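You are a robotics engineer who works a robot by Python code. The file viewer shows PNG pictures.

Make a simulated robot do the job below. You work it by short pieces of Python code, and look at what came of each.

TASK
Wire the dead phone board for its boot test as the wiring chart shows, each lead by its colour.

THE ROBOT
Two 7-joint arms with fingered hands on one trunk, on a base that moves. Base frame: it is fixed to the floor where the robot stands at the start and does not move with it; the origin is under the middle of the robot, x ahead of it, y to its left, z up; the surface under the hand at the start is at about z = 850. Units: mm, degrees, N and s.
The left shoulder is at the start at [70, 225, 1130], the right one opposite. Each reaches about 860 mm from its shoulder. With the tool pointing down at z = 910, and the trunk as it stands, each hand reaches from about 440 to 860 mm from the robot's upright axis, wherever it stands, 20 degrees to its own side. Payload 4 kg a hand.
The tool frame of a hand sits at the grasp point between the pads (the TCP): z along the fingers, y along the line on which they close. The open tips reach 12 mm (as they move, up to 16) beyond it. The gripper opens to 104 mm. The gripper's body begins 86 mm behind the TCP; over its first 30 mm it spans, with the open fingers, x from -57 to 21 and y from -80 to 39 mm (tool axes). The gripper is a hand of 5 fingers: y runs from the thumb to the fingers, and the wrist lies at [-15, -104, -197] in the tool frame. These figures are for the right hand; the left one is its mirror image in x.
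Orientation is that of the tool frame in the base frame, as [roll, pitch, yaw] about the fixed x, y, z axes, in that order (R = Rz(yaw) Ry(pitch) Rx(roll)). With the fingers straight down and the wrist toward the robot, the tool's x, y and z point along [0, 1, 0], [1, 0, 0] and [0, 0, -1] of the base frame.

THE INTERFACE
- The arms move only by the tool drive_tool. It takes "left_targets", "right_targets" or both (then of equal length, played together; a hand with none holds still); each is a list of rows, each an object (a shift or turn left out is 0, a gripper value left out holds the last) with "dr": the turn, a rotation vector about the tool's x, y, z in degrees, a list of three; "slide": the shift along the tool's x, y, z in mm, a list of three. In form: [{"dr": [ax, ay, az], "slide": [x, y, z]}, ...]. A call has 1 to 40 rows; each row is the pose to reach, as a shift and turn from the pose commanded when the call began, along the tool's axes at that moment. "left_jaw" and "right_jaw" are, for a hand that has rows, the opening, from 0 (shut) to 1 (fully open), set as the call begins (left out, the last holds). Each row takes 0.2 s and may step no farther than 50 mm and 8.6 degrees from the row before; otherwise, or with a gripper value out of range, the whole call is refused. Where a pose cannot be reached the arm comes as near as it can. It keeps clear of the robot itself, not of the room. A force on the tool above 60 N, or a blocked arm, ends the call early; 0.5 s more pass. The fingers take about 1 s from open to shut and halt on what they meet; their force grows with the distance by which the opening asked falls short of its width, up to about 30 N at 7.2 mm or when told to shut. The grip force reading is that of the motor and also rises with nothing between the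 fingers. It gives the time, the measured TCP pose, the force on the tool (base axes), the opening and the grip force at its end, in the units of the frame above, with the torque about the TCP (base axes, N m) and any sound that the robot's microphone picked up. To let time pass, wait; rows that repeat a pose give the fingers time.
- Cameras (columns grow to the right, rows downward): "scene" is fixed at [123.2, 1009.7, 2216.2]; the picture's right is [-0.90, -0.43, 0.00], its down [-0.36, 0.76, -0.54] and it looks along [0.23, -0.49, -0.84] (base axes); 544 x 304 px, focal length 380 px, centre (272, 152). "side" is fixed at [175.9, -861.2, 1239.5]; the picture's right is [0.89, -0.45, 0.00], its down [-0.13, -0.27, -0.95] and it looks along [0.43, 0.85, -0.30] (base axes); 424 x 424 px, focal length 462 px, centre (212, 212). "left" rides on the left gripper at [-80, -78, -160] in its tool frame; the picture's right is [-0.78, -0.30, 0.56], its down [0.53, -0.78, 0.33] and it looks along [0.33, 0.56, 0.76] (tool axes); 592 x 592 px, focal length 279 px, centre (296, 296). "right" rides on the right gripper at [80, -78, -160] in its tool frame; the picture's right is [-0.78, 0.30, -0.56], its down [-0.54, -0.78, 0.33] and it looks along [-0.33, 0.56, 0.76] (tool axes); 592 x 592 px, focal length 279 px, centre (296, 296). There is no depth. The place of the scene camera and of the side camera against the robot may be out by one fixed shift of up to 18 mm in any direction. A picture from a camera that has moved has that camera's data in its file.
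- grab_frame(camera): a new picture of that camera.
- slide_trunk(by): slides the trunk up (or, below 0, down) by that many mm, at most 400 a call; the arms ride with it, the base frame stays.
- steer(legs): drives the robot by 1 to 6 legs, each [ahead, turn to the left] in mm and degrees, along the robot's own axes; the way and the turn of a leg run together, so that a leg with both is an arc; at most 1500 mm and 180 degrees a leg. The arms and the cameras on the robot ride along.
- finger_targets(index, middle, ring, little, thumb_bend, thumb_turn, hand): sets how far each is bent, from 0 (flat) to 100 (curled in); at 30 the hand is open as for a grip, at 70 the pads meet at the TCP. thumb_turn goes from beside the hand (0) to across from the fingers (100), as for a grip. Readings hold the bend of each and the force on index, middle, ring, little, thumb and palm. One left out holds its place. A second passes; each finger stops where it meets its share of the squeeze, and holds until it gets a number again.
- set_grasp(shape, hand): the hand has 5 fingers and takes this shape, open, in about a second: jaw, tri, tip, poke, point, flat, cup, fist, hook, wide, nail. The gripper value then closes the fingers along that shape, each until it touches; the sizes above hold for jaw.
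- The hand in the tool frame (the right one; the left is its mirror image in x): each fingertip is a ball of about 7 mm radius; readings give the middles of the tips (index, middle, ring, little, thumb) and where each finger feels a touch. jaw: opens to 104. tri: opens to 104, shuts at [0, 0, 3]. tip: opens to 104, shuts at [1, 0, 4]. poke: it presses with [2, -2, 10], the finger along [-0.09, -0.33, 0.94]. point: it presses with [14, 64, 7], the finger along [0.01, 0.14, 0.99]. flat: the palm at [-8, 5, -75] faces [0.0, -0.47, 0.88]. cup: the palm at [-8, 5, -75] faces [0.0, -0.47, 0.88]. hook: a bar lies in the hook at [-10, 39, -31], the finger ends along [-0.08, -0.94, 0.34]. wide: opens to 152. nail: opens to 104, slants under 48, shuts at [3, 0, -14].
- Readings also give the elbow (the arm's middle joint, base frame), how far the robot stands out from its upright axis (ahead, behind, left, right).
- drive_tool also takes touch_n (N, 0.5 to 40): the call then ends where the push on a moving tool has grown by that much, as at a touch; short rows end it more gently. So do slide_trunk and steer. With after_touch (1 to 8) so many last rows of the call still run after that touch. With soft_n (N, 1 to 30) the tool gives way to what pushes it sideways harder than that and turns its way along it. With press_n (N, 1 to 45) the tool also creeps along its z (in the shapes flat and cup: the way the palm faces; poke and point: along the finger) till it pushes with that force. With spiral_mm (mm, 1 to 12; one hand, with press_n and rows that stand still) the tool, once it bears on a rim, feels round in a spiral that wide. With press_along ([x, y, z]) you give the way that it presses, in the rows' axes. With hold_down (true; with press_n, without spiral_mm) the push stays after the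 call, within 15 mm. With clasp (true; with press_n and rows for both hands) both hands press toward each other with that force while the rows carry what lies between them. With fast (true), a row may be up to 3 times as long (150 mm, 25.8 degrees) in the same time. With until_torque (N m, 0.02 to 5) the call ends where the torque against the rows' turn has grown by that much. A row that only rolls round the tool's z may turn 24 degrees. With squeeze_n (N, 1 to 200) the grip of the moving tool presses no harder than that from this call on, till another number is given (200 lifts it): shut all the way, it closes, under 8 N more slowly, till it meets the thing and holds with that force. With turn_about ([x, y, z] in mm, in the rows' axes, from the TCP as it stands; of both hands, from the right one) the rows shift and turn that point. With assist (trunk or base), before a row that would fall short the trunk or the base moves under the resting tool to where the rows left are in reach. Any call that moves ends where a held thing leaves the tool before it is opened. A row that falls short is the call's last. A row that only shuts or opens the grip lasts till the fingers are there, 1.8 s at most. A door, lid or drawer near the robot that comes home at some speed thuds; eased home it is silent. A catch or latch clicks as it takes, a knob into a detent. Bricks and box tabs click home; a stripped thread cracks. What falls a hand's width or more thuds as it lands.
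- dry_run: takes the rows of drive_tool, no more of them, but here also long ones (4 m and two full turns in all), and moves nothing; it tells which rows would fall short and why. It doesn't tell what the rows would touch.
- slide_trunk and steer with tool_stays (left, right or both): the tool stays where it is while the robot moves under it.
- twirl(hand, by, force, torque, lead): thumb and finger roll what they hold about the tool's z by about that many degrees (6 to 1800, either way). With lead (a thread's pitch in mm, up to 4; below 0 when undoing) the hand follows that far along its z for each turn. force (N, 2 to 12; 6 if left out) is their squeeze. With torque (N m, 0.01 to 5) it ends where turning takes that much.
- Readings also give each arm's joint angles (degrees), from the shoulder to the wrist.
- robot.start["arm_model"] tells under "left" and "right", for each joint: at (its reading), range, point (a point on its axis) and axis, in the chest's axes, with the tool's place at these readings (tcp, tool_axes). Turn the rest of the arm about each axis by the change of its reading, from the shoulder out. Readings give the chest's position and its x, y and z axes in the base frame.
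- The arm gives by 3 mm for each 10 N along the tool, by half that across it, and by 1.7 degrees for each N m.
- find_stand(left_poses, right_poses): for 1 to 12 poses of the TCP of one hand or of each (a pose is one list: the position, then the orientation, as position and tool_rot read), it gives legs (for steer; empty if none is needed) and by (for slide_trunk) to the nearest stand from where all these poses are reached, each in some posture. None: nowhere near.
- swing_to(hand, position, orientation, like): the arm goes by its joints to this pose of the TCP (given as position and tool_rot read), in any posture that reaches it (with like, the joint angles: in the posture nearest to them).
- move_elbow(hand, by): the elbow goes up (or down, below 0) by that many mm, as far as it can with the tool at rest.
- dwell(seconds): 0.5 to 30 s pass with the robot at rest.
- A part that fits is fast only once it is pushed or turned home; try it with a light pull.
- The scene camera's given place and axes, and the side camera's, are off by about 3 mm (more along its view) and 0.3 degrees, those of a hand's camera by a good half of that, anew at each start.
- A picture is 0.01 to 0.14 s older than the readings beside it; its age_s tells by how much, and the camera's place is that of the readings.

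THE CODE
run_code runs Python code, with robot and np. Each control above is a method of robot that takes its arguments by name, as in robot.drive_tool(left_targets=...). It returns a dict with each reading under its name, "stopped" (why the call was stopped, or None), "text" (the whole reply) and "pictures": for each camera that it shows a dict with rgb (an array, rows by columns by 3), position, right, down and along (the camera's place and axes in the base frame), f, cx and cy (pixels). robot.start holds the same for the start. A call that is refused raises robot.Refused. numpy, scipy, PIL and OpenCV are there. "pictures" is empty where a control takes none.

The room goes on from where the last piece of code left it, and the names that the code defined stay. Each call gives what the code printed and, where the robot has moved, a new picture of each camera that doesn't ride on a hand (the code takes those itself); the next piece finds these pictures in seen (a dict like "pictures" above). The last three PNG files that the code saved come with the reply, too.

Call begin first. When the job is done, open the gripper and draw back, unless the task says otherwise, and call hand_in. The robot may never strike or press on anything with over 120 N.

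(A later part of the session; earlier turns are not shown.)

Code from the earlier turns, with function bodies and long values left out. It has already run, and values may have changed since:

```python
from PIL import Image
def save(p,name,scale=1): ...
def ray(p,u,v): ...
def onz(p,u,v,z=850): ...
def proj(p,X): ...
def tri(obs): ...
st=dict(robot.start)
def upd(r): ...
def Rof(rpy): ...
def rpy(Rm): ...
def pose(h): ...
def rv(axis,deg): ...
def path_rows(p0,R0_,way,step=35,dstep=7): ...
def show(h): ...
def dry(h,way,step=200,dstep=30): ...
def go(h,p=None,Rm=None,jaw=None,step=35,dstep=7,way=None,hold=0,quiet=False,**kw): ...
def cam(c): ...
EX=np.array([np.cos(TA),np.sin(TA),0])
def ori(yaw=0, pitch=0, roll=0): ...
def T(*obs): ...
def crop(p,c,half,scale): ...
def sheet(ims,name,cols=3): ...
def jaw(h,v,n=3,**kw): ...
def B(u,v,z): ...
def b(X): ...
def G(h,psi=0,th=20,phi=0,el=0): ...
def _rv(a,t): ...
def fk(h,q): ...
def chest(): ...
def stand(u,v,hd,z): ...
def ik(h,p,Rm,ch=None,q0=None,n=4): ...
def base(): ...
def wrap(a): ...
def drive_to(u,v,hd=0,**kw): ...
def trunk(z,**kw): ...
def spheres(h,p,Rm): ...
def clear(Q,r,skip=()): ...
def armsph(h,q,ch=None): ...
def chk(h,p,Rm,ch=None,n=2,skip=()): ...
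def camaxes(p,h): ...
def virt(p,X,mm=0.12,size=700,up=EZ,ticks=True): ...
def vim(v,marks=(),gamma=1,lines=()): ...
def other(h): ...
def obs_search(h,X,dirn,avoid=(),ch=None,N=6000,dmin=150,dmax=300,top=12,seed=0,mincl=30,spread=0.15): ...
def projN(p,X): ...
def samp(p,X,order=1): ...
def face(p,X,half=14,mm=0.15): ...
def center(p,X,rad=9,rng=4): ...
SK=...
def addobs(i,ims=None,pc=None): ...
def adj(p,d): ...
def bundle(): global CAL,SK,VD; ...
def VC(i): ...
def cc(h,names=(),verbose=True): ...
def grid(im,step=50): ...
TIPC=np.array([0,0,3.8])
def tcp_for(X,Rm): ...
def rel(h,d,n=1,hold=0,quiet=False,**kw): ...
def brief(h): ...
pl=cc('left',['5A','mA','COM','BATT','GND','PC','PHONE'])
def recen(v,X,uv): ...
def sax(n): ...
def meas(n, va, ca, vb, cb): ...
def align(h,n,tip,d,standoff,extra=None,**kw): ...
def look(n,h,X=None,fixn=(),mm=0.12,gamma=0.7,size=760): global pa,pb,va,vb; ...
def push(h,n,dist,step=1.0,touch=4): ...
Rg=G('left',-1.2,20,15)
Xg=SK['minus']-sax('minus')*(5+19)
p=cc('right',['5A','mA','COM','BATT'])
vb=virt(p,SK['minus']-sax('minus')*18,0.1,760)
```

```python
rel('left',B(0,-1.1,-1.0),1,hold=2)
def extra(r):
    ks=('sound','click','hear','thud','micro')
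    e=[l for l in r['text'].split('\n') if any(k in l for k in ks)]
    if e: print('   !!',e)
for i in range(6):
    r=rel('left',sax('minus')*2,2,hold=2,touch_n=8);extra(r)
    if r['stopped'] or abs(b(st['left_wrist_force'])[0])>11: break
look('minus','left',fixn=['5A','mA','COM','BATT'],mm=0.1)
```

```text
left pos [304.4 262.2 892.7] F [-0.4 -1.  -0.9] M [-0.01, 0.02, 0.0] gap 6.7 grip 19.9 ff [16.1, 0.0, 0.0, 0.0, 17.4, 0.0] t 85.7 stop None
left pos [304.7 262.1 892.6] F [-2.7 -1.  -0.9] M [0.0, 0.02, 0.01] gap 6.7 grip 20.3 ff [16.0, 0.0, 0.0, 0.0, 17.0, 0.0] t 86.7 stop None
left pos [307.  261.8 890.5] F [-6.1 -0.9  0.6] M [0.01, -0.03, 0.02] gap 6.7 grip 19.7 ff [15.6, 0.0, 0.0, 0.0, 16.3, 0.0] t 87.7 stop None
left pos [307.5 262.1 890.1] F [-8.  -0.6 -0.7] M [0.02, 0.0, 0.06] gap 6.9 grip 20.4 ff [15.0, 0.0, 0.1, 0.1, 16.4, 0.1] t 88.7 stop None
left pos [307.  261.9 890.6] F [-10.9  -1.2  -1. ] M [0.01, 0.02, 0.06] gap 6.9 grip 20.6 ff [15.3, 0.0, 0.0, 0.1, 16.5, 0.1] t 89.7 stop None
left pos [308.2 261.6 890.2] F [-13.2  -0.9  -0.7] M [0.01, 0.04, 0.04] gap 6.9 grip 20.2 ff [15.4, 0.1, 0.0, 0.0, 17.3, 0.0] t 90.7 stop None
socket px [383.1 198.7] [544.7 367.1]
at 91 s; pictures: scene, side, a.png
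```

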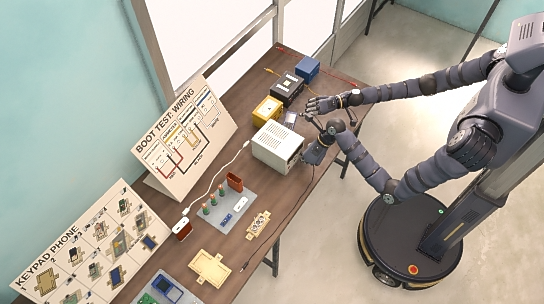

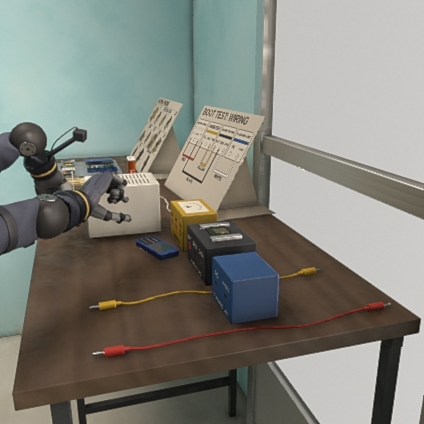

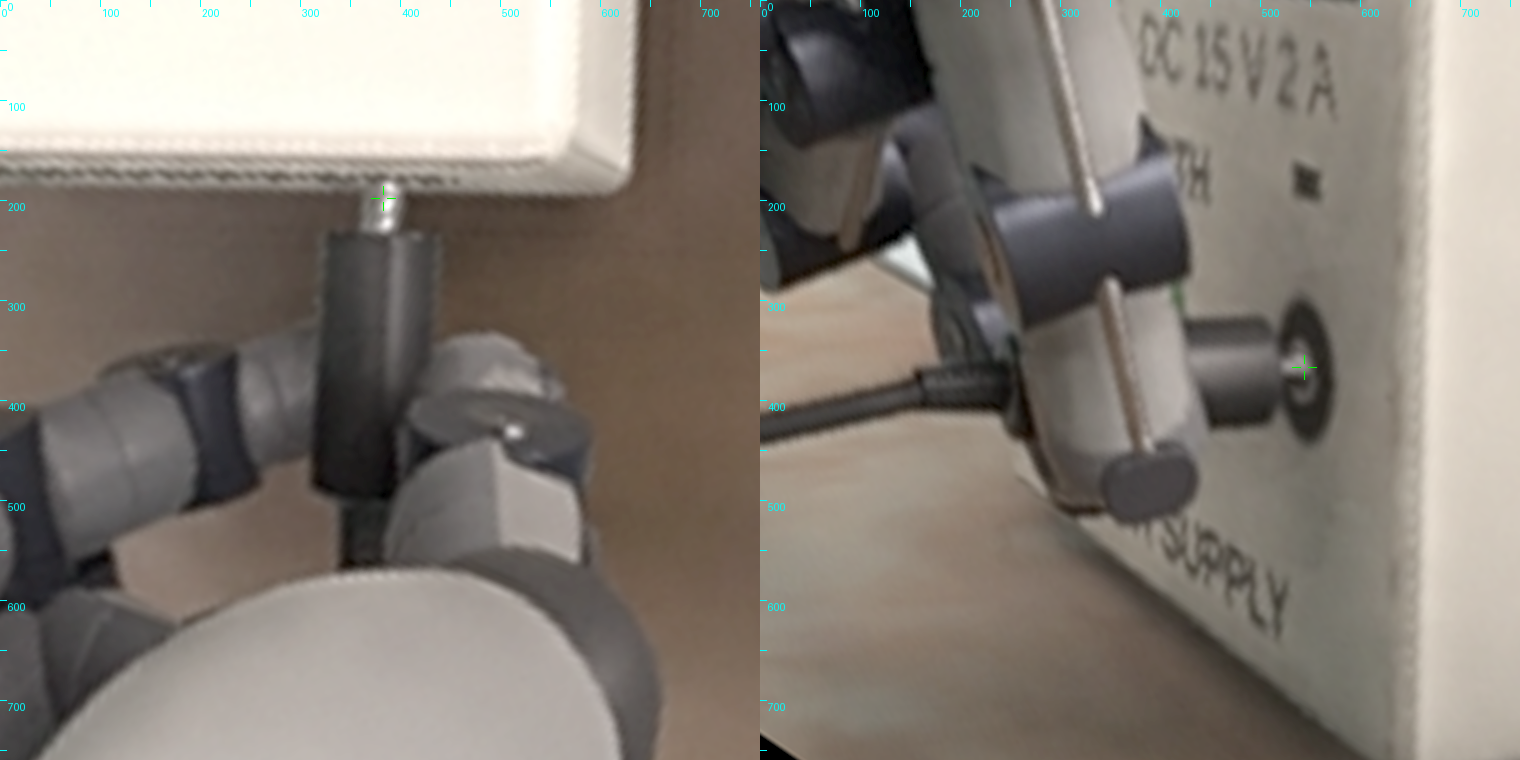

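```python
for i in range(4):
    r=rel('left',sax('minus')*1.5,2,hold=2,touch_n=8);extra(r)
    if r['stopped'] or abs(b(st['left_wrist_force'])[0])>19: break
print(r['text'])
look('minus','left',fixn=['5A','mA','COM','BATT'],mm=0.1)
```

```text
left pos [311.7 260.8 890.8] F [-9.  -0.9  0.6] M [0.04, 0.05, -0.02] gap 6.6 grip 20.0 ff [15.2, 0.1, 0.1, 0.0, 16.3, 0.1] t 91.7 stop None
   !! ['heard: snap']
left pos [313.1 261.6 889.8] F [-11.8  -1.8  -0.3] M [0.01, -0.01, 0.02] gap 6.6 grip 20.0 ff [15.3, 0.0, 0.0, 0.0, 17.2, 0.0] t 92.7 stop None
left pos [313.3 261.5 889.9] F [-14.6  -1.3  -0.3] M [0.04, -0.02, 0.03] gap 6.6 grip 20.1 ff [15.4, 0.0, 0.0, 0.1, 17.4, 0.1] t 93.7 stop None
left pos [313.7 261.7 889.1] F [-16.2  -2.2   0.5] M [-0.01, 0.01, 0.03] gap 6.6 grip 20.0 ff [15.2, 0.0, 0.0, 0.0, 17.2, 0.0] t 94.7 stop None
t: 94.7
left_position: [352.9, 205.7, 889.1]
left_tool_rot: [-164.1, 18.7, 174.7]
left_wrist_force: [-16.3, 0.5, 0.5]
left_mean force: [-15.9, 0.89, -0.03]
left_moment: [-0.01, 0.01, 0.03]
left_finger_gap: 6.6
left_grip_force: 20.0
left_shape: tip
left_bend: [70.0, 100.0, 100.0, 100.0, 69.0, 100.0]
left_finger forces: [15.2, 0.0, 0.0, 0.0, 17.2, 0.0]
left_fingertips: [[-1.8, 8.4, 2.3], [8.4, -1.6, -58.3], [25.0, -4.5, -66.2], [37.2, -5.1, -70.9], [0.2, -7.9, 1.9]]
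left_touch: [[-1.1, 6.2, -0.2], -, -, -, [-1.2, -4.1, -1.0]]
left_joint angles: [19.8, 12.3, -10.6, 95.6, -9.5, -99.7, 102.4]
left_elbow: [-11.9, 267.2, 985.6]
right_position: [420.8, 54.7, 954.8]
right_tool_rot: [129.2, 35.7, 132.4]
right_wrist_force: [0.0, 0.4, 0.8]
right_mean force: [0.23, -0.21, -0.11]
right_moment: [-0.01, 0.0, 0.02]
right_finger_gap: 29.0
right_grip_force: 0.1
right_shape: tip
right_bend: [57.0, 93.0, 95.0, 96.0, 59.0, 100.0]
right_finger forces: [0.0, 0.0, 0.0, 0.0, 0.1, 0.1]
right_fingertips: [[0.7, 21.9, 4.1], [-8.5, -4.6, -46.9], [-25.6, -7.7, -54.8], [-35.9, -8.6, -62.0], [-0.2, -24.0, 3.9]]
right_joint angles: [37.6, 2.1, -52.7, 62.9, -50.2, 6.3, 44.5]
right_elbow: [-9.1, -251.0, 1032.9]
left joints allow a turn about the tool's z of: [110.0, -140.0]
trunk travel left (down, up): [-782.0, 158.0]
robot x, y, heading: [-249.7, 14.4, -9.0]
stands out: [672.0, 270.0, 354.0, 308.0]
chest position: [-250.9, 12.2, 1287.4]
chest axes: [[0.9876, -0.157, 0.0021], [0.157, 0.9876, 0.0], [-0.0021, 0.0003, 1.0]]
socket px [383.1 198.7] [544.6 367. ]
at 95 s; pictures: scene, side, a.png
```

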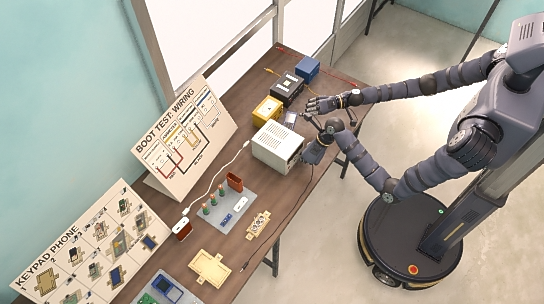

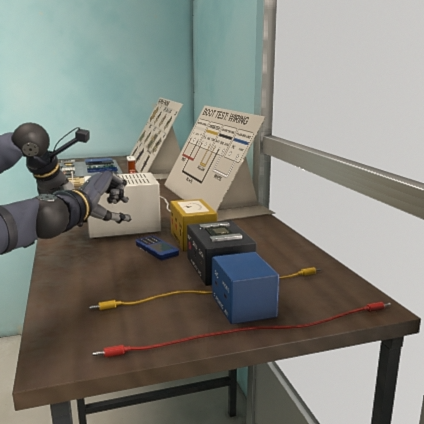

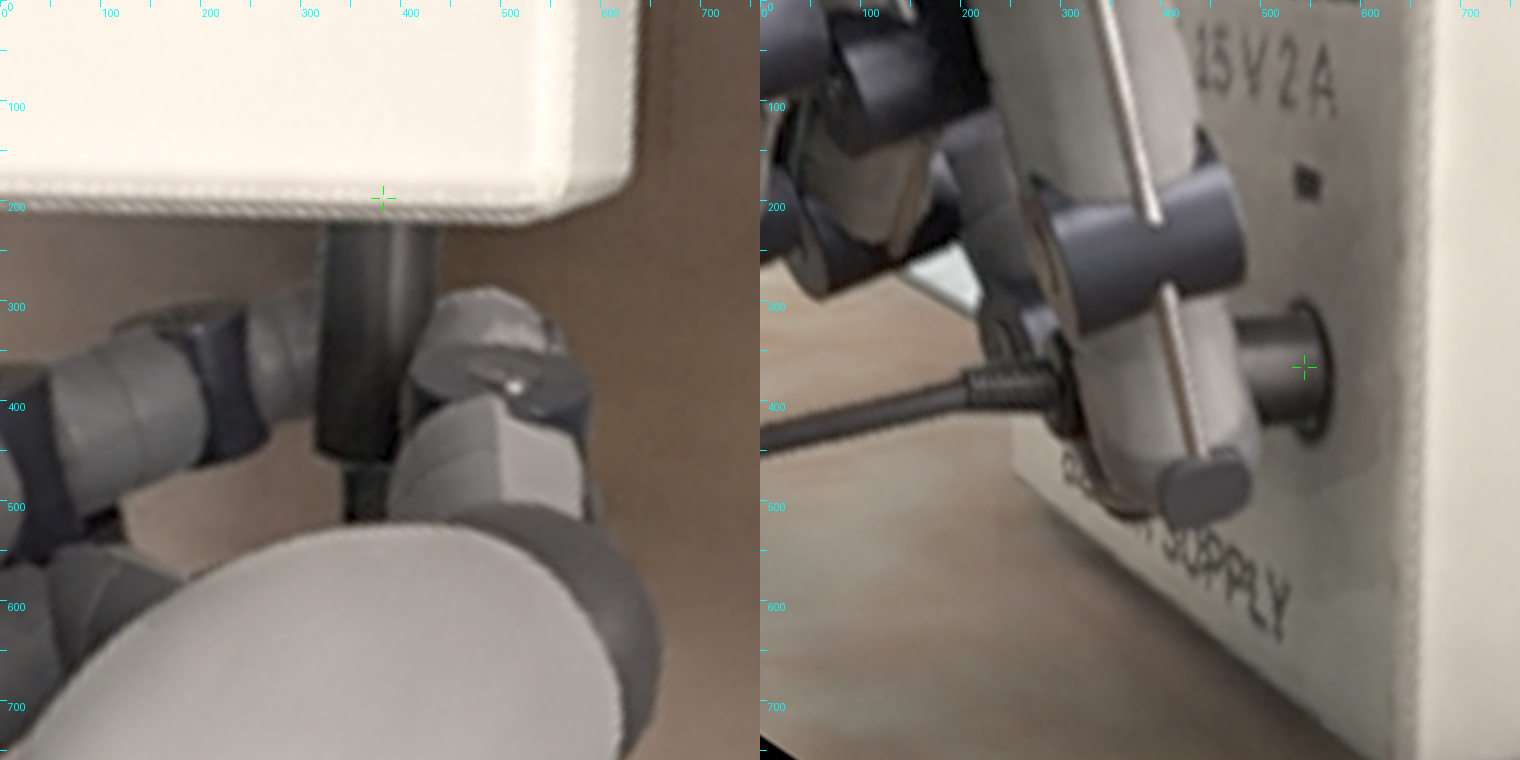

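```python
def Fm(h): return b(st.get(h+'_mean force',st[h+'_wrist_force']))
def unload(h,n,target=1.5):
    for i in range(6):
        f=Fm(h)[0]
        if f>target-0.6: break
        r=rel(h,-sax(n)*min(8,max(0.7,(target-f)*0.55)),2,hold=3);extra(r)
unload('left','minus',2)
look('minus','left',fixn=['5A','mA','COM','BATT'],mm=0.1);i1=Image.open('a.png').copy()
jaw('left',0.22,3);brief('left')
rel('left',B(-8,-5,45),5,hold=1)
look('minus','left',fixn=['5A','mA','COM','BATT'],mm=0.1);sheet([i1,Image.open('a.png').copy()],'a.png',1)
```

```text
left pos [312.2 259.7 890.1] F [-4.1 -2.5  0.4] M [0.0, 0.04, -0.03] gap 6.5 grip 19.7 ff [15.1, 0.0, 0.0, 0.1, 16.7, 0.1] t 95.8 stop None
left pos [310.2 260.8 888.6] F [-0.5 -3.2 -0.2] M [0.03, 0.03, -0.07] gap 6.7 grip 20.5 ff [14.8, 0.0, 0.0, 0.0, 17.0, 0.0] t 96.9 stop None
left pos [309.7 260.9 888.8] F [ 1.4 -2.7  0.1] M [0.03, 0.01, -0.05] gap 6.2 grip 20.1 ff [15.0, 0.0, 0.0, 0.0, 16.4, 0.0] t 98.2 stop None
socket px [383.1 198.7] [545.2 367.5]
left pos [309.1 263.6 891.7] F [ 0.4 -0.3 -0.4] M [0.01, 0.01, 0.0] gap 22.5 grip 0.1 ff [0.0, 0.0, 0.0, 0.1, 0.0, 0.1] t 100.0 stop None
left pos [301.8 256.9 936.9] F [ 1.1 -0.   0.4] M [0.03, -0.02, 0.0] gap 22.5 grip 0.0 ff [0.0, 0.0, 0.0, 0.0, 0.0, 0.0] t 101.4 stop None
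socket px [383.1 199.2] [545.  367.3]
at 101 s; pictures: scene, side, a.png
```

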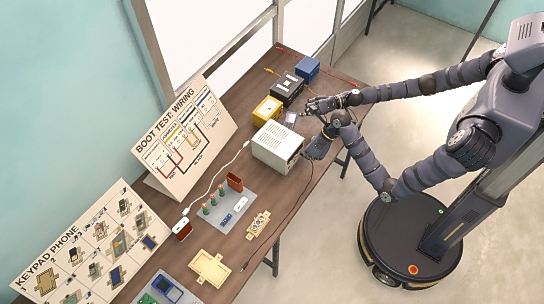

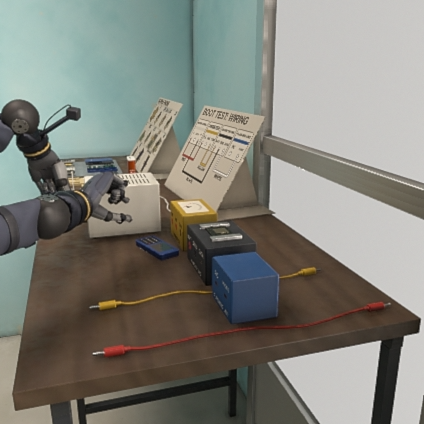

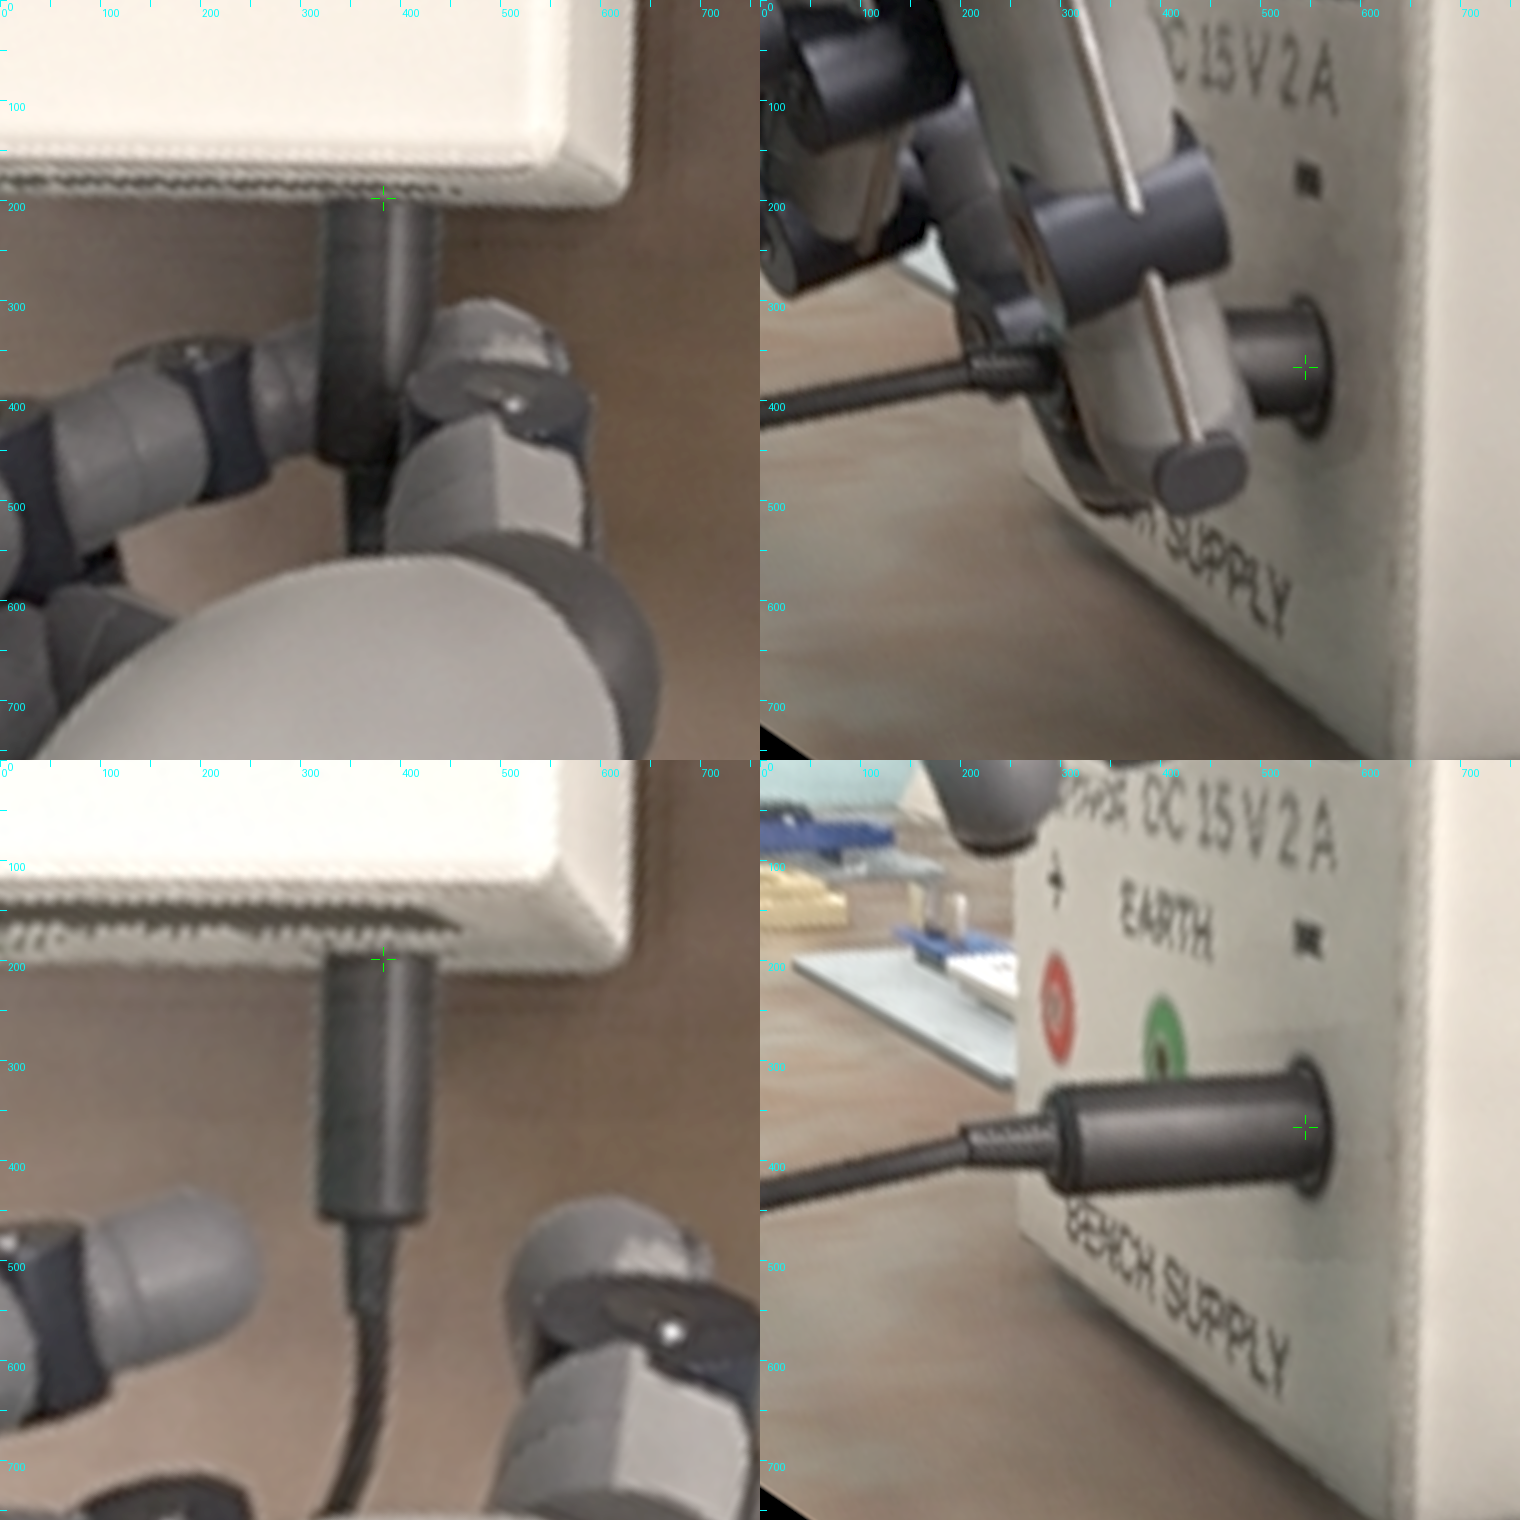

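```python
pL=cc('left');save(pL,'l.png',2)
print('ladder',b(onz(pl,76,274,0)))
go('right',way=[(B(370,60,1030),pose('right')[1]),(B(300,-250,1120),ori(10,25))])
go('left',way=[(B(270,255,1020),pose('left')[1]),(B(270,200,1100),G('left',-90,20,0))])
pL=cc('left');save(pL,'l2.png',2)
for su,sv,z in[(-120,-30,1200),(-100,-30,1200),(-120,-30,1290),(-80,-30,1250),(-120,-100,1250)]:
    ch=stand(su,sv,0,z);print(su,sv,z)
    print('  ',chk('left',B(352,-240,861),G('left',180,20,0),ch,n=3))
    print('  ',chk('right',B(352,-240,861),G('right',180,20,0),ch,n=3))
```

```text
ladder [-622.4  997.     0. ]
right pos [254.0, -295.6, 1119.2] rot [155.2, 0.1, 90.3] F [0.6, 0.7, 0.2] gap 29.0 grip 0.0 ff [0.1, 0.1, 0.0, 0.0, 0.0, 0.0] q [66.1, 68.6, -69.8, 130.1, 28.8, -57.9, 64.9] elb [-136.2, -536.7, 1236.0] t 104.8 stop None
   err [-0.1  0.9 -0.8] 0.2
left pos [298.7, 152.1, 1099.5] rot [-179.9, 19.8, 80.1] F [0.0, 0.0, -0.7] gap 22.5 grip 0.1 ff [0.0, 0.1, 0.0, 0.0, 0.0, 0.0] q [29.6, 28.4, -2.1, 119.7, 44.8, -101.3, 31.3] elb [37.2, 351.7, 1042.1] t 108.7 stop None
   err [-0.9 -0.1 -0.5] 0.4
-120 -30 1200
   ({'q': array([ 66., -12., -77.,  45.,  99., -67., -38.]), 'err': 0.1, 'margin': 11, 'elb': array([ 243.,  108., 1075.]), 'wr': array([ 433., -135., 1041.])}, 'hand', (-0.4, 'table', 4), 'arm', (93.0, 'flash', 4))
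   ({'q': array([ 59.,  47., -69.,  80., 112., -81., -59.]), 'err': 0.0, 'margin': 34, 'elb': array([ 159., -483., 1083.]), 'wr': array([ 433., -344., 1041.])}, 'hand', (-0.4, 'table', 4), 'arm', (147.0, 'flash', 4))
-100 -30 1200
   ({'q': array([ 65.,  -9., -78.,  53.,  97., -65., -33.]), 'err': 0.1, 'margin': 14, 'elb': array([ 264.,  123., 1067.]), 'wr': array([ 434., -135., 1041.])}, 'hand', (-0.4, 'table', 4), 'arm', (93.4, 'supply', 0))
   ({'q': array([ 57.,  50., -69.,  85., 111., -80., -57.]), 'err': 0.0, 'margin': 35, 'elb': array([ 165., -495., 1082.]), 'wr': array([ 433., -344., 1041.])}, 'hand', (-0.4, 'table', 4), 'arm', (145.8, 'flash', 4))
-120 -30 1290
   ({'q': array([ 59., -21., -74.,  22.,  97., -65., -55.]), 'err': 0.4, 'margin': 2, 'elb': array([ 211.,   58., 1141.]), 'wr': array([ 433., -135., 1041.])}, 'hand', (-0.4, 'table', 4), 'arm', (91.3, 'flash', 4))
   ({'q': array([ 50.,  40., -66.,  69., 106., -79., -68.]), 'err': 0.0, 'margin': 36, 'elb': array([ 156., -455., 1126.]), 'wr': array([ 434., -344., 1041.])}, 'hand', (-0.4, 'table', 4), 'arm', (142.2, 'flash', 4))
-80 -30 1250
   ({'q': array([ 59.,  -9., -79.,  53.,  93., -62., -34.]), 'err': 0.0, 'margin': 14, 'elb': array([ 269.,  124., 1087.]), 'wr': array([ 434., -135., 1041.])}, 'hand', (-0.4, 'table', 4), 'arm', (93.4, 'flash', 4))
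   ({'q': array([ 49.,  49., -66.,  85., 107., -77., -60.]), 'err': 0.0, 'margin': 38, 'elb': array([ 169., -493., 1106.]), 'wr': array([ 434., -344., 1041.])}, 'hand', (-0.4, 'table', 4), 'arm', (143.4, 'flash', 4))
-120 -100 1250
   ({'q': array([ 59.,  -1., -75.,  54.,  95., -67., -41.]), 'err': 0.0, 'margin': 22, 'elb': array([ 236.,  100., 1086.]), 'wr': array([ 434., -136., 1041.])}, 'hand', (-0.4, 'table', 4), 'arm', (89.8, 'flash', 4))
   ({'q': array([ 54.,  37., -68.,  77., 105., -76., -56.]), 'err': 0.0, 'margin': 39, 'elb': array([ 175., -509., 1094.]), 'wr': array([ 434., -344., 1041.])}, 'hand', (-0.4, 'table', 4), 'arm', (145.5, 'flash', 4))
at 109 s; pictures: scene, side, l.png, l2.png
```

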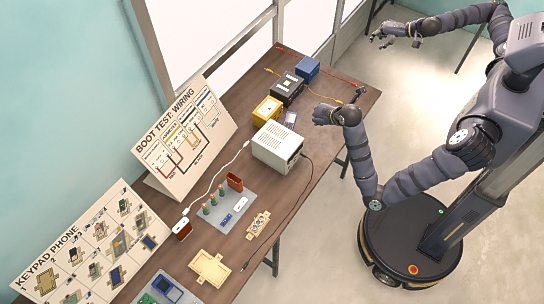

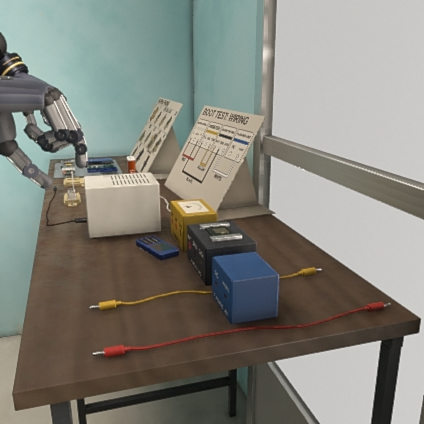

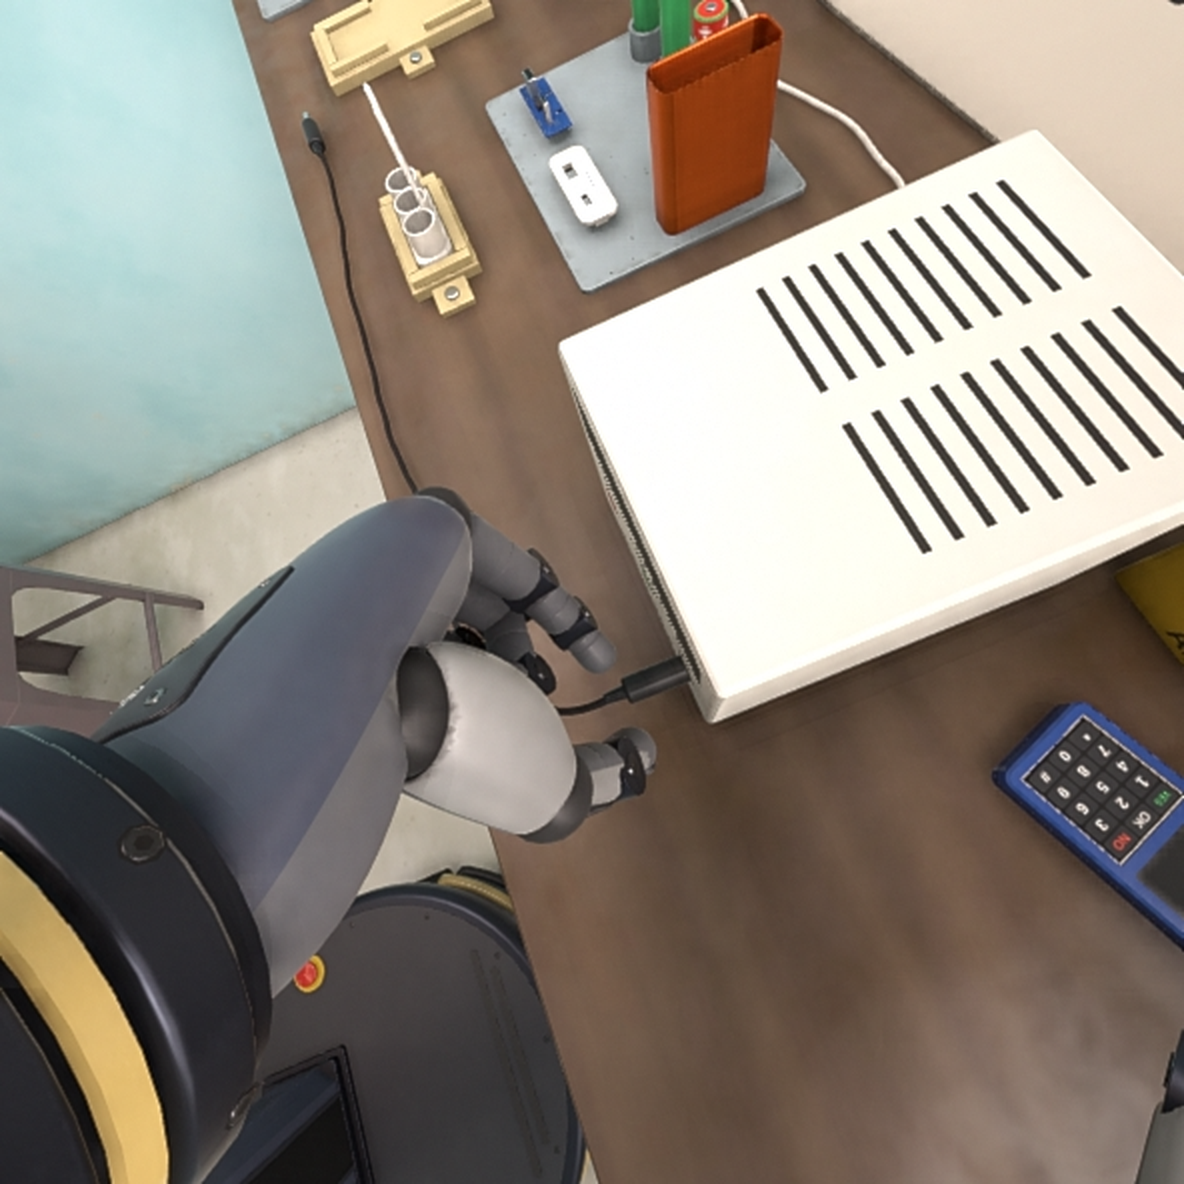

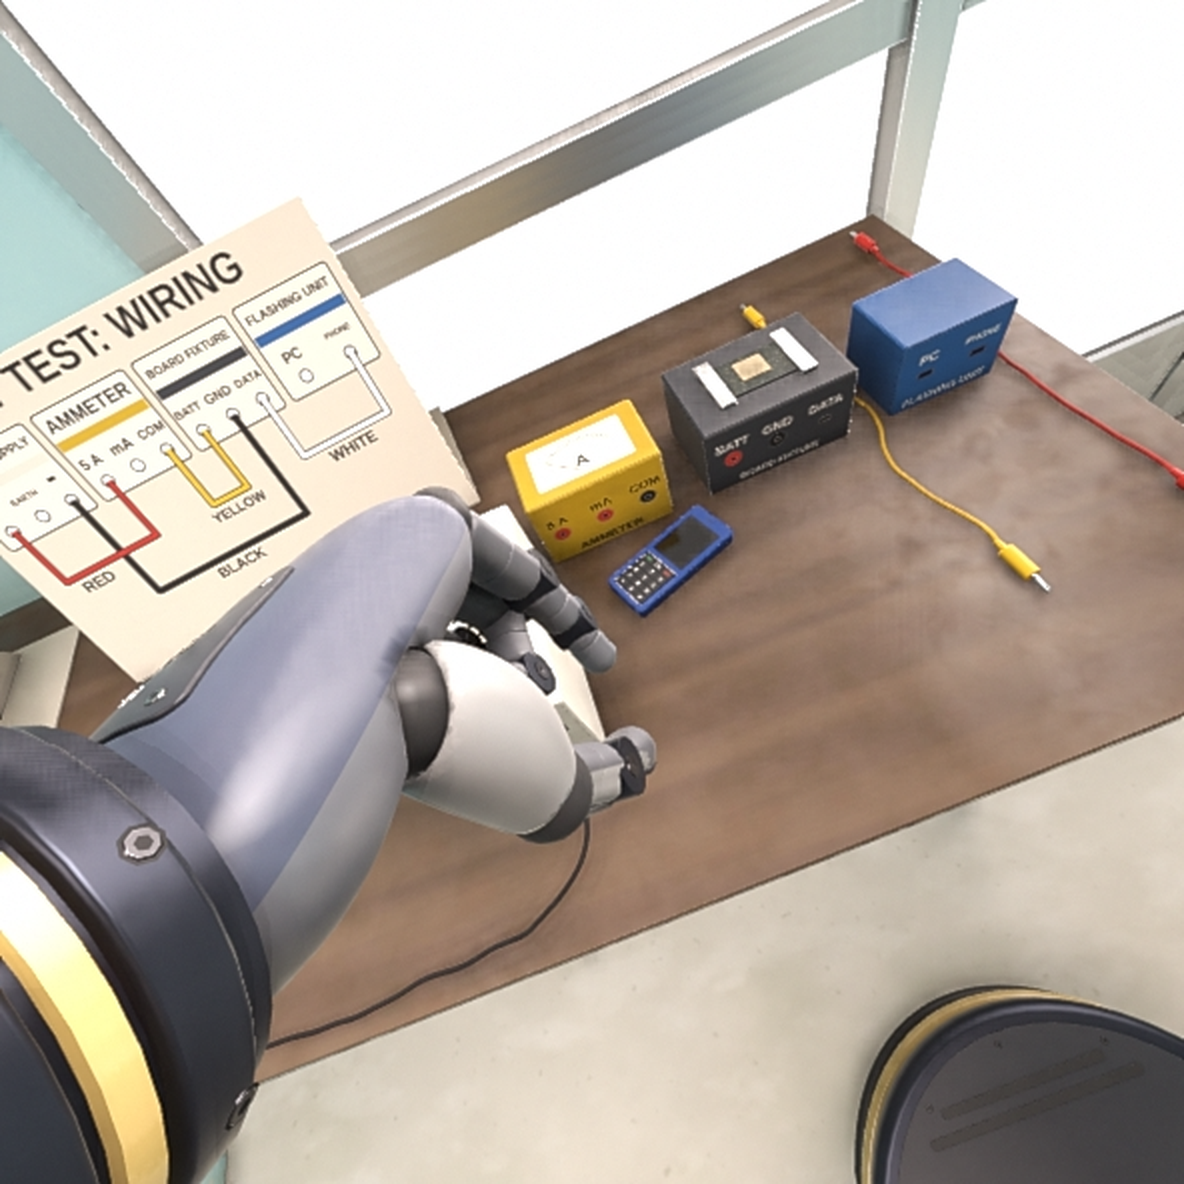

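```python
go('right',B(170,-480,1150),ori(-10,25))
go('left',B(250,150,1130),G('left',-110,20,0))
drive_to(-100,-60,0)
trunk(1250)
way=[(B(380,0,1060),G('left',-140,20,0)),(B(352,-240,950),G('left',180,20,0))]
print(dry('left',way+[(B(352,-240,861),G('left',180,20,0))]))
show('left');show('right')
```

```text
right pos [86.6, -500.7, 1149.0] rot [154.5, -0.4, 70.4] F [0.7, -0.2, -0.2] gap 29.0 grip 0.0 ff [0.0, 0.0, 0.0, 0.0, 0.0, 0.0] q [65.2, 118.5, -75.1, 137.9, 33.5, -32.1, 70.6] elb [-386.4, -497.4, 1351.1] t 110.7 stop None
   err [-1.   0.9 -1. ] 0.6
left pos [274.0, 104.9, 1127.6] rot [-179.8, 19.9, 60.5] F [-0.1, -0.2, -0.5] gap 22.5 grip 0.1 ff [0.0, 0.0, 0.0, 0.1, 0.1, 0.0] q [38.0, 32.2, -10.7, 117.0, 61.4, -99.7, 26.1] elb [68.0, 364.7, 1077.8] t 111.8 stop None
   err [ 2.5 -1.3 -2.4] 0.2
legs [[0.0, -12.179242585975544], [150.817906063508, 0.0], [0.0, 11.617696603571204]] base [-100.2  -60.5    0.1 1286.4] None
trunk [-101.   -60.     0.1 1252.8] None
every row is in reach
left fingertips at the last pose, as now bent (base frame): [[303.0, -313.0, 857.0], [332.0, -295.0, 902.0], [351.0, -295.0, 905.0], [363.0, -296.0, 907.0], [310.0, -275.0, 858.0]]
left pos [414.9, 46.9, 1092.4] rot [179.9, 20.1, 60.0] F [-0.4, 0.4, -0.3] gap 22.5 grip 0.1 ff [0.1, 0.1, 0.1, 0.1, 0.0, 0.1] q [37.3, 32.2, -10.4, 117.2, 61.2, -99.0, 25.7] elb [207.7, 308.7, 1042.0] t 116.4 stop None
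right pos [225.0, -557.3, 1113.4] rot [154.7, -0.3, 70.0] F [0.1, 0.5, 0.2] gap 29.0 grip 0.0 ff [0.0, 0.0, 0.1, 0.1, 0.0, 0.0] q [64.7, 118.3, -74.4, 137.8, 34.3, -32.4, 70.1] elb [-250.3, -553.4, 1315.5] t 116.4 stop None
at 116 s; pictures: scene, side
```

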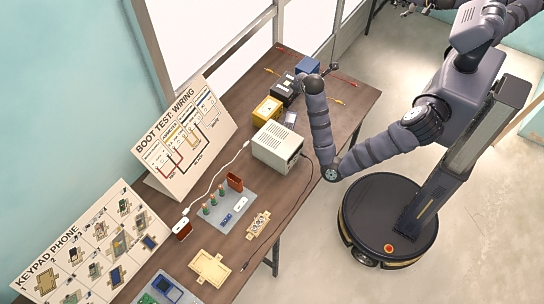

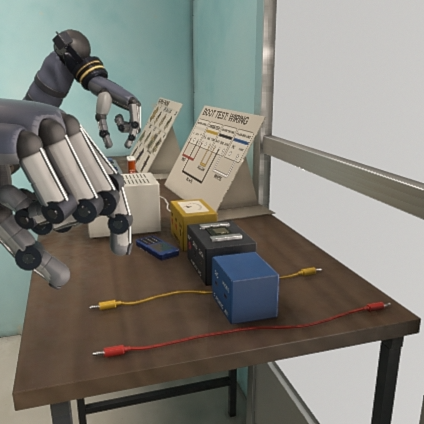

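```python
def armcl(h): return clear(*armsph(h,np.array(st[h+'_joint angles'])))
for w in [(B(380,-20,1060),G('left',-140,20,0)),(B(355,-160,1000),G('left',-165,20,0)),(B(352,-240,900),G('left',180,20,0))]:
    go('left',*w,jaw=0.3);print(armcl('left'))
pa=cc('left');X=B(345,-240,856.7);va=virt(pa,X,0.15,760,up=-EX)
sheet([grid(vim(va,gamma=0.8))],'a.png');save(pa,'l.png',1.5)
```

```text
left pos [369.9, -84.3, 1060.4] rot [179.8, 19.8, 30.3] F [-0.3, 0.1, -1.0] gap 29.3 grip 0.0 ff [0.1, 0.1, 0.0, 0.1, 0.0, 0.1] q [43.2, 18.6, -26.1, 108.3, 65.4, -96.8, 9.8] elb [238.4, 225.5, 1034.8] t 117.8 stop None
   err [-1.4 -1.2  0.4] 0.3
(79.4, 'supply', 0)
left pos [323.1, -216.0, 999.5] rot [-179.8, 20.3, 5.3] F [-0.1, -0.2, -0.2] gap 29.7 grip 0.0 ff [0.1, 0.0, 0.0, 0.0, 0.1, 0.0] q [51.9, 6.9, -48.9, 88.0, 73.3, -84.6, -7.3] elb [262.8, 147.2, 1055.8] t 119.4 stop None
   err [-0.2  1.  -0.5] 0.4
(67.3, 'supply', 0)
left pos [308.1, -295.1, 900.3] rot [-180.0, 19.6, -9.5] F [-0.2, -0.3, -0.9] gap 29.7 grip 0.0 ff [0.1, 0.1, 0.0, 0.0, 0.0, 0.0] q [55.9, -6.2, -64.1, 58.8, 82.1, -73.0, -32.4] elb [260.6, 69.3, 1074.6] t 120.7 stop None
   err [1.1 0.2 0.3] 0.4
(114.7, 'supply', 0)
at 121 s; pictures: scene, side, a.png, l.png
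```

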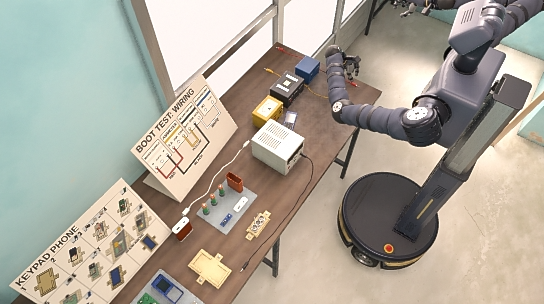

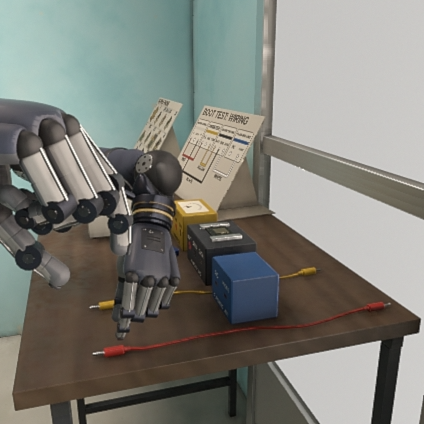

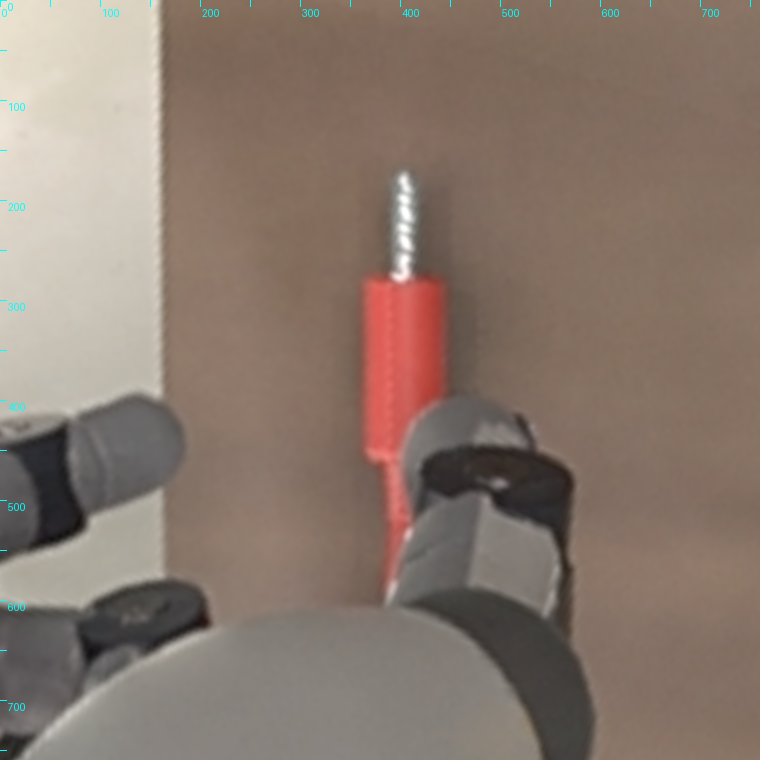

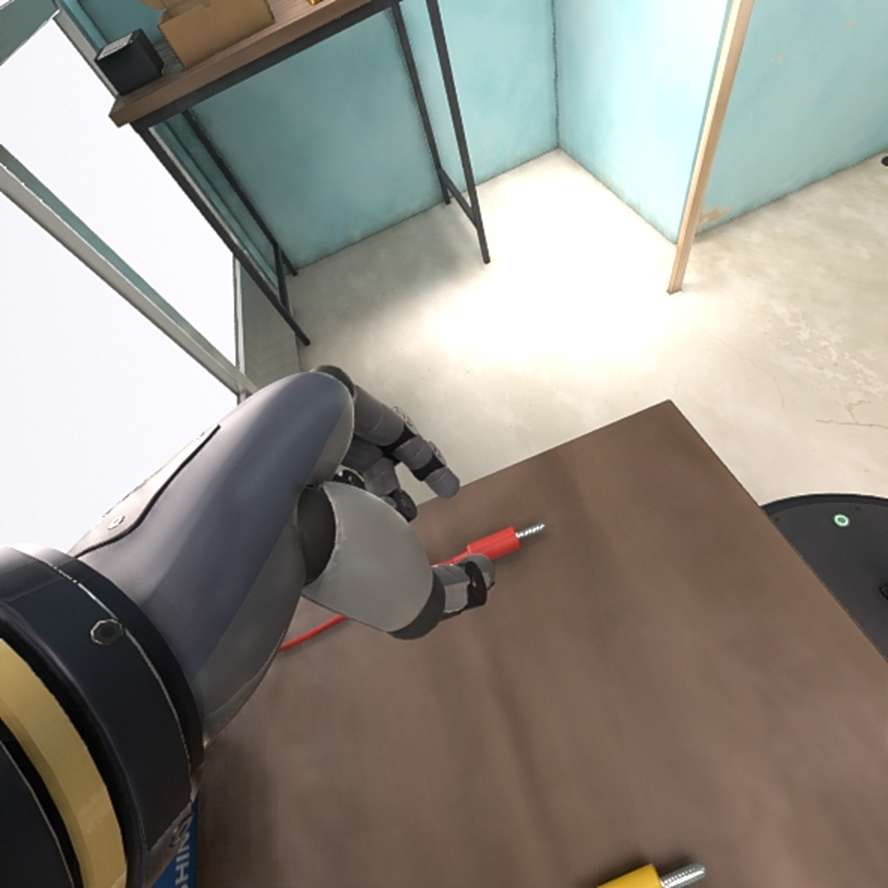

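```python
def plugpose(v,clicks,z=856.7):
    Pn=np.array([onz(v,*c,z) for c in clicks]);d=np.linalg.svd(Pn-Pn.mean(0))[2][0];d*=np.sign(d@(Pn[0]-Pn[-1]))
    db=b(d);psi=np.degrees(np.arctan2(db[1],db[0]));print('pts',[b(x).round(1).tolist() for x in Pn],'psi',round(psi,1))
    return Pn,d,psi
def hover(h,Xg,psi,th=20,phi=0,dz=16,jw=0.25):
    Rg=G(h,psi,th,phi);go(h,tcp_for(Xg+[0,0,dz],Rg),Rg,jaw=jw,step=10,dstep=4,hold=1,quiet=True);brief(h)
def toplook(h,X,d,marks=(),mm=0.12,gamma=0.8):
    global pa,va
    pa=cc(h);va=virt(pa,X,mm,760,up=d);return grid(vim(va,gamma=gamma,marks=marks))
def down_grab(h,sq=11,lift=30,pre=7,extra_down=0.6):
    rel(h,[0,0,-pre],1,hold=1,quiet=True)
    r=rel(h,[0,0,-14],14,touch_n=2);print('   touch',st.get(h+'_touch'))
    if extra_down: rel(h,[0,0,-extra_down],1,quiet=True)
    jaw(h,0.0,1,squeeze_n=sq);jaw(h,0.0,3);brief(h);print('   ',st[h+'_fingertips'][0],st[h+'_fingertips'][4],st.get(h+'_touch'))
    if lift: rel(h,[0,0,lift],max(1,int(lift/5)),hold=1);print('   ',st.get(h+'_touch'))
Pn,d,psi=plugpose(va,[(404,171),(405,279),(405,460)])
Xg=Pn[1]-d*16
hover('left',Xg,psi)
sheet([toplook('left',Xg,d,[Pn[0],Xg,Xg+pose('left')[0]+pose('left')[1]@TIPC-(Xg+[0,0,16])])],'a.png')
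```

```text
pts [[314.0, -236.1, 856.7], [330.0, -236.0, 856.7], [357.0, -236.0, 856.7]] psi -179.8
left pos [ 348.5 -234.9  875.2] F [1.  0.9 0.6] M [0.01, -0.01, 0.01] gap 25.2 grip 0.1 ff [0.0, 0.0, 0.0, 0.0, 0.0, 0.0] t 121.8 stop None
at 122 s; pictures: scene, side, a.png
```

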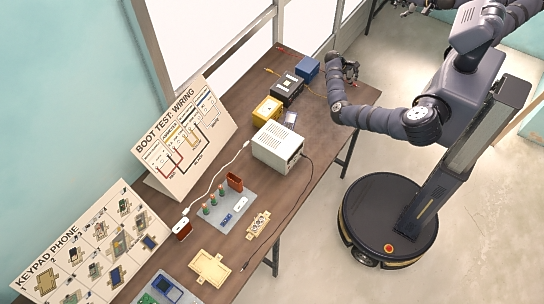

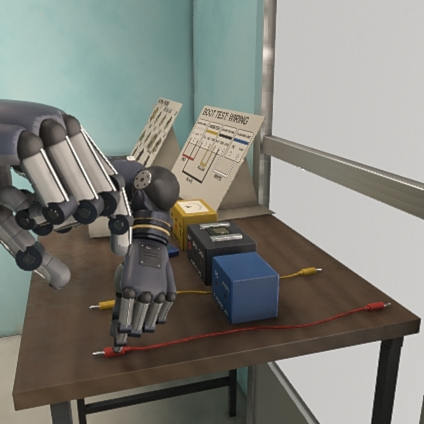

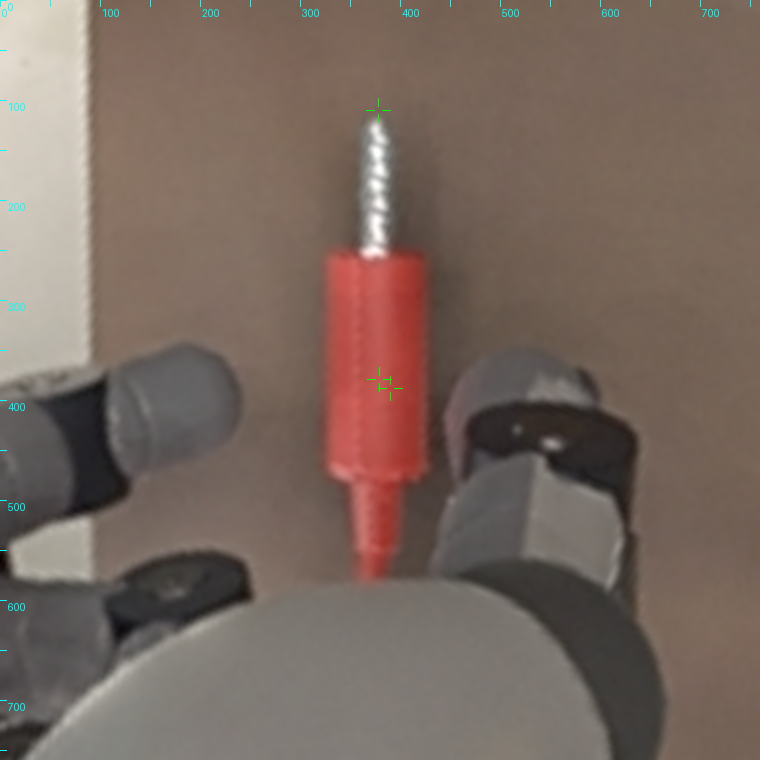

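```python
def refine(h,clicks,back=16,z=856.7):
    Pn,d,psi=plugpose(va,clicks,z);Xg=Pn[1]-d*back;p0,R0_=pose(h);dd=tcp_for(Xg,R0_)-p0;dd[2]=0;print('corr',b(dd))
    rel(h,dd,1,hold=1,quiet=True);return Xg,d
Xg,d=refine('left',[(377,118),(377,254),(377,476)])
down_grab('left')
sheet([toplook('left',Xg+[0,0,30],d)],'a.png')
```

```text
pts [[314.8, -236.4, 856.7], [331.0, -236.3, 856.7], [357.7, -236.2, 856.7]] psi -179.8
corr [-0.2 -1.3  0. ]
left pos [ 347.8 -238.1  863.2] F [0.1 0.9 0.5] M [-0.01, 0.0, -0.01] gap 25.4 grip 0.0 ff [0.0, 0.0, 0.1, 0.0, 0.6, 0.1] t 125.1 stop stopped in row 8 (left hand): the force on the tool changed by as much as was asked; the commanded pose now lies on the row's line, as far along as the tool got
   touch [None, None, None, None, [6.5, -24.0, 12.4]]
left pos [ 347.7 -238.3  863.2] F [-0.3 -0.5  0.6] M [-0.01, -0.01, -0.01] gap 7.4 grip 11.1 ff [8.9, 0.0, 0.0, 0.0, 9.0, 0.1] t 128.3 stop None
    [-1.1, 8.2, 4.4] [-0.5, -10.9, 2.7] [[0.1, 5.0, 5.8], None, None, None, [0.2, -5.4, 3.4]]
left pos [ 348.5 -237.5  883.7] F [ 0.3  0.2 -0.8] M [0.03, -0.02, -0.02] gap 0.0 grip 8.0 ff [0.1, 0.1, 0.1, 0.1, 0.0, 0.0] t 129.9 stop stopped in row 6 (left hand): the held thing left the tool; the commanded pose is now the measured one
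    [[0.1, 5.0, 5.8], None, None, None, [0.2, -5.4, 3.4]]
at 130 s; pictures: scene, side, a.png
```

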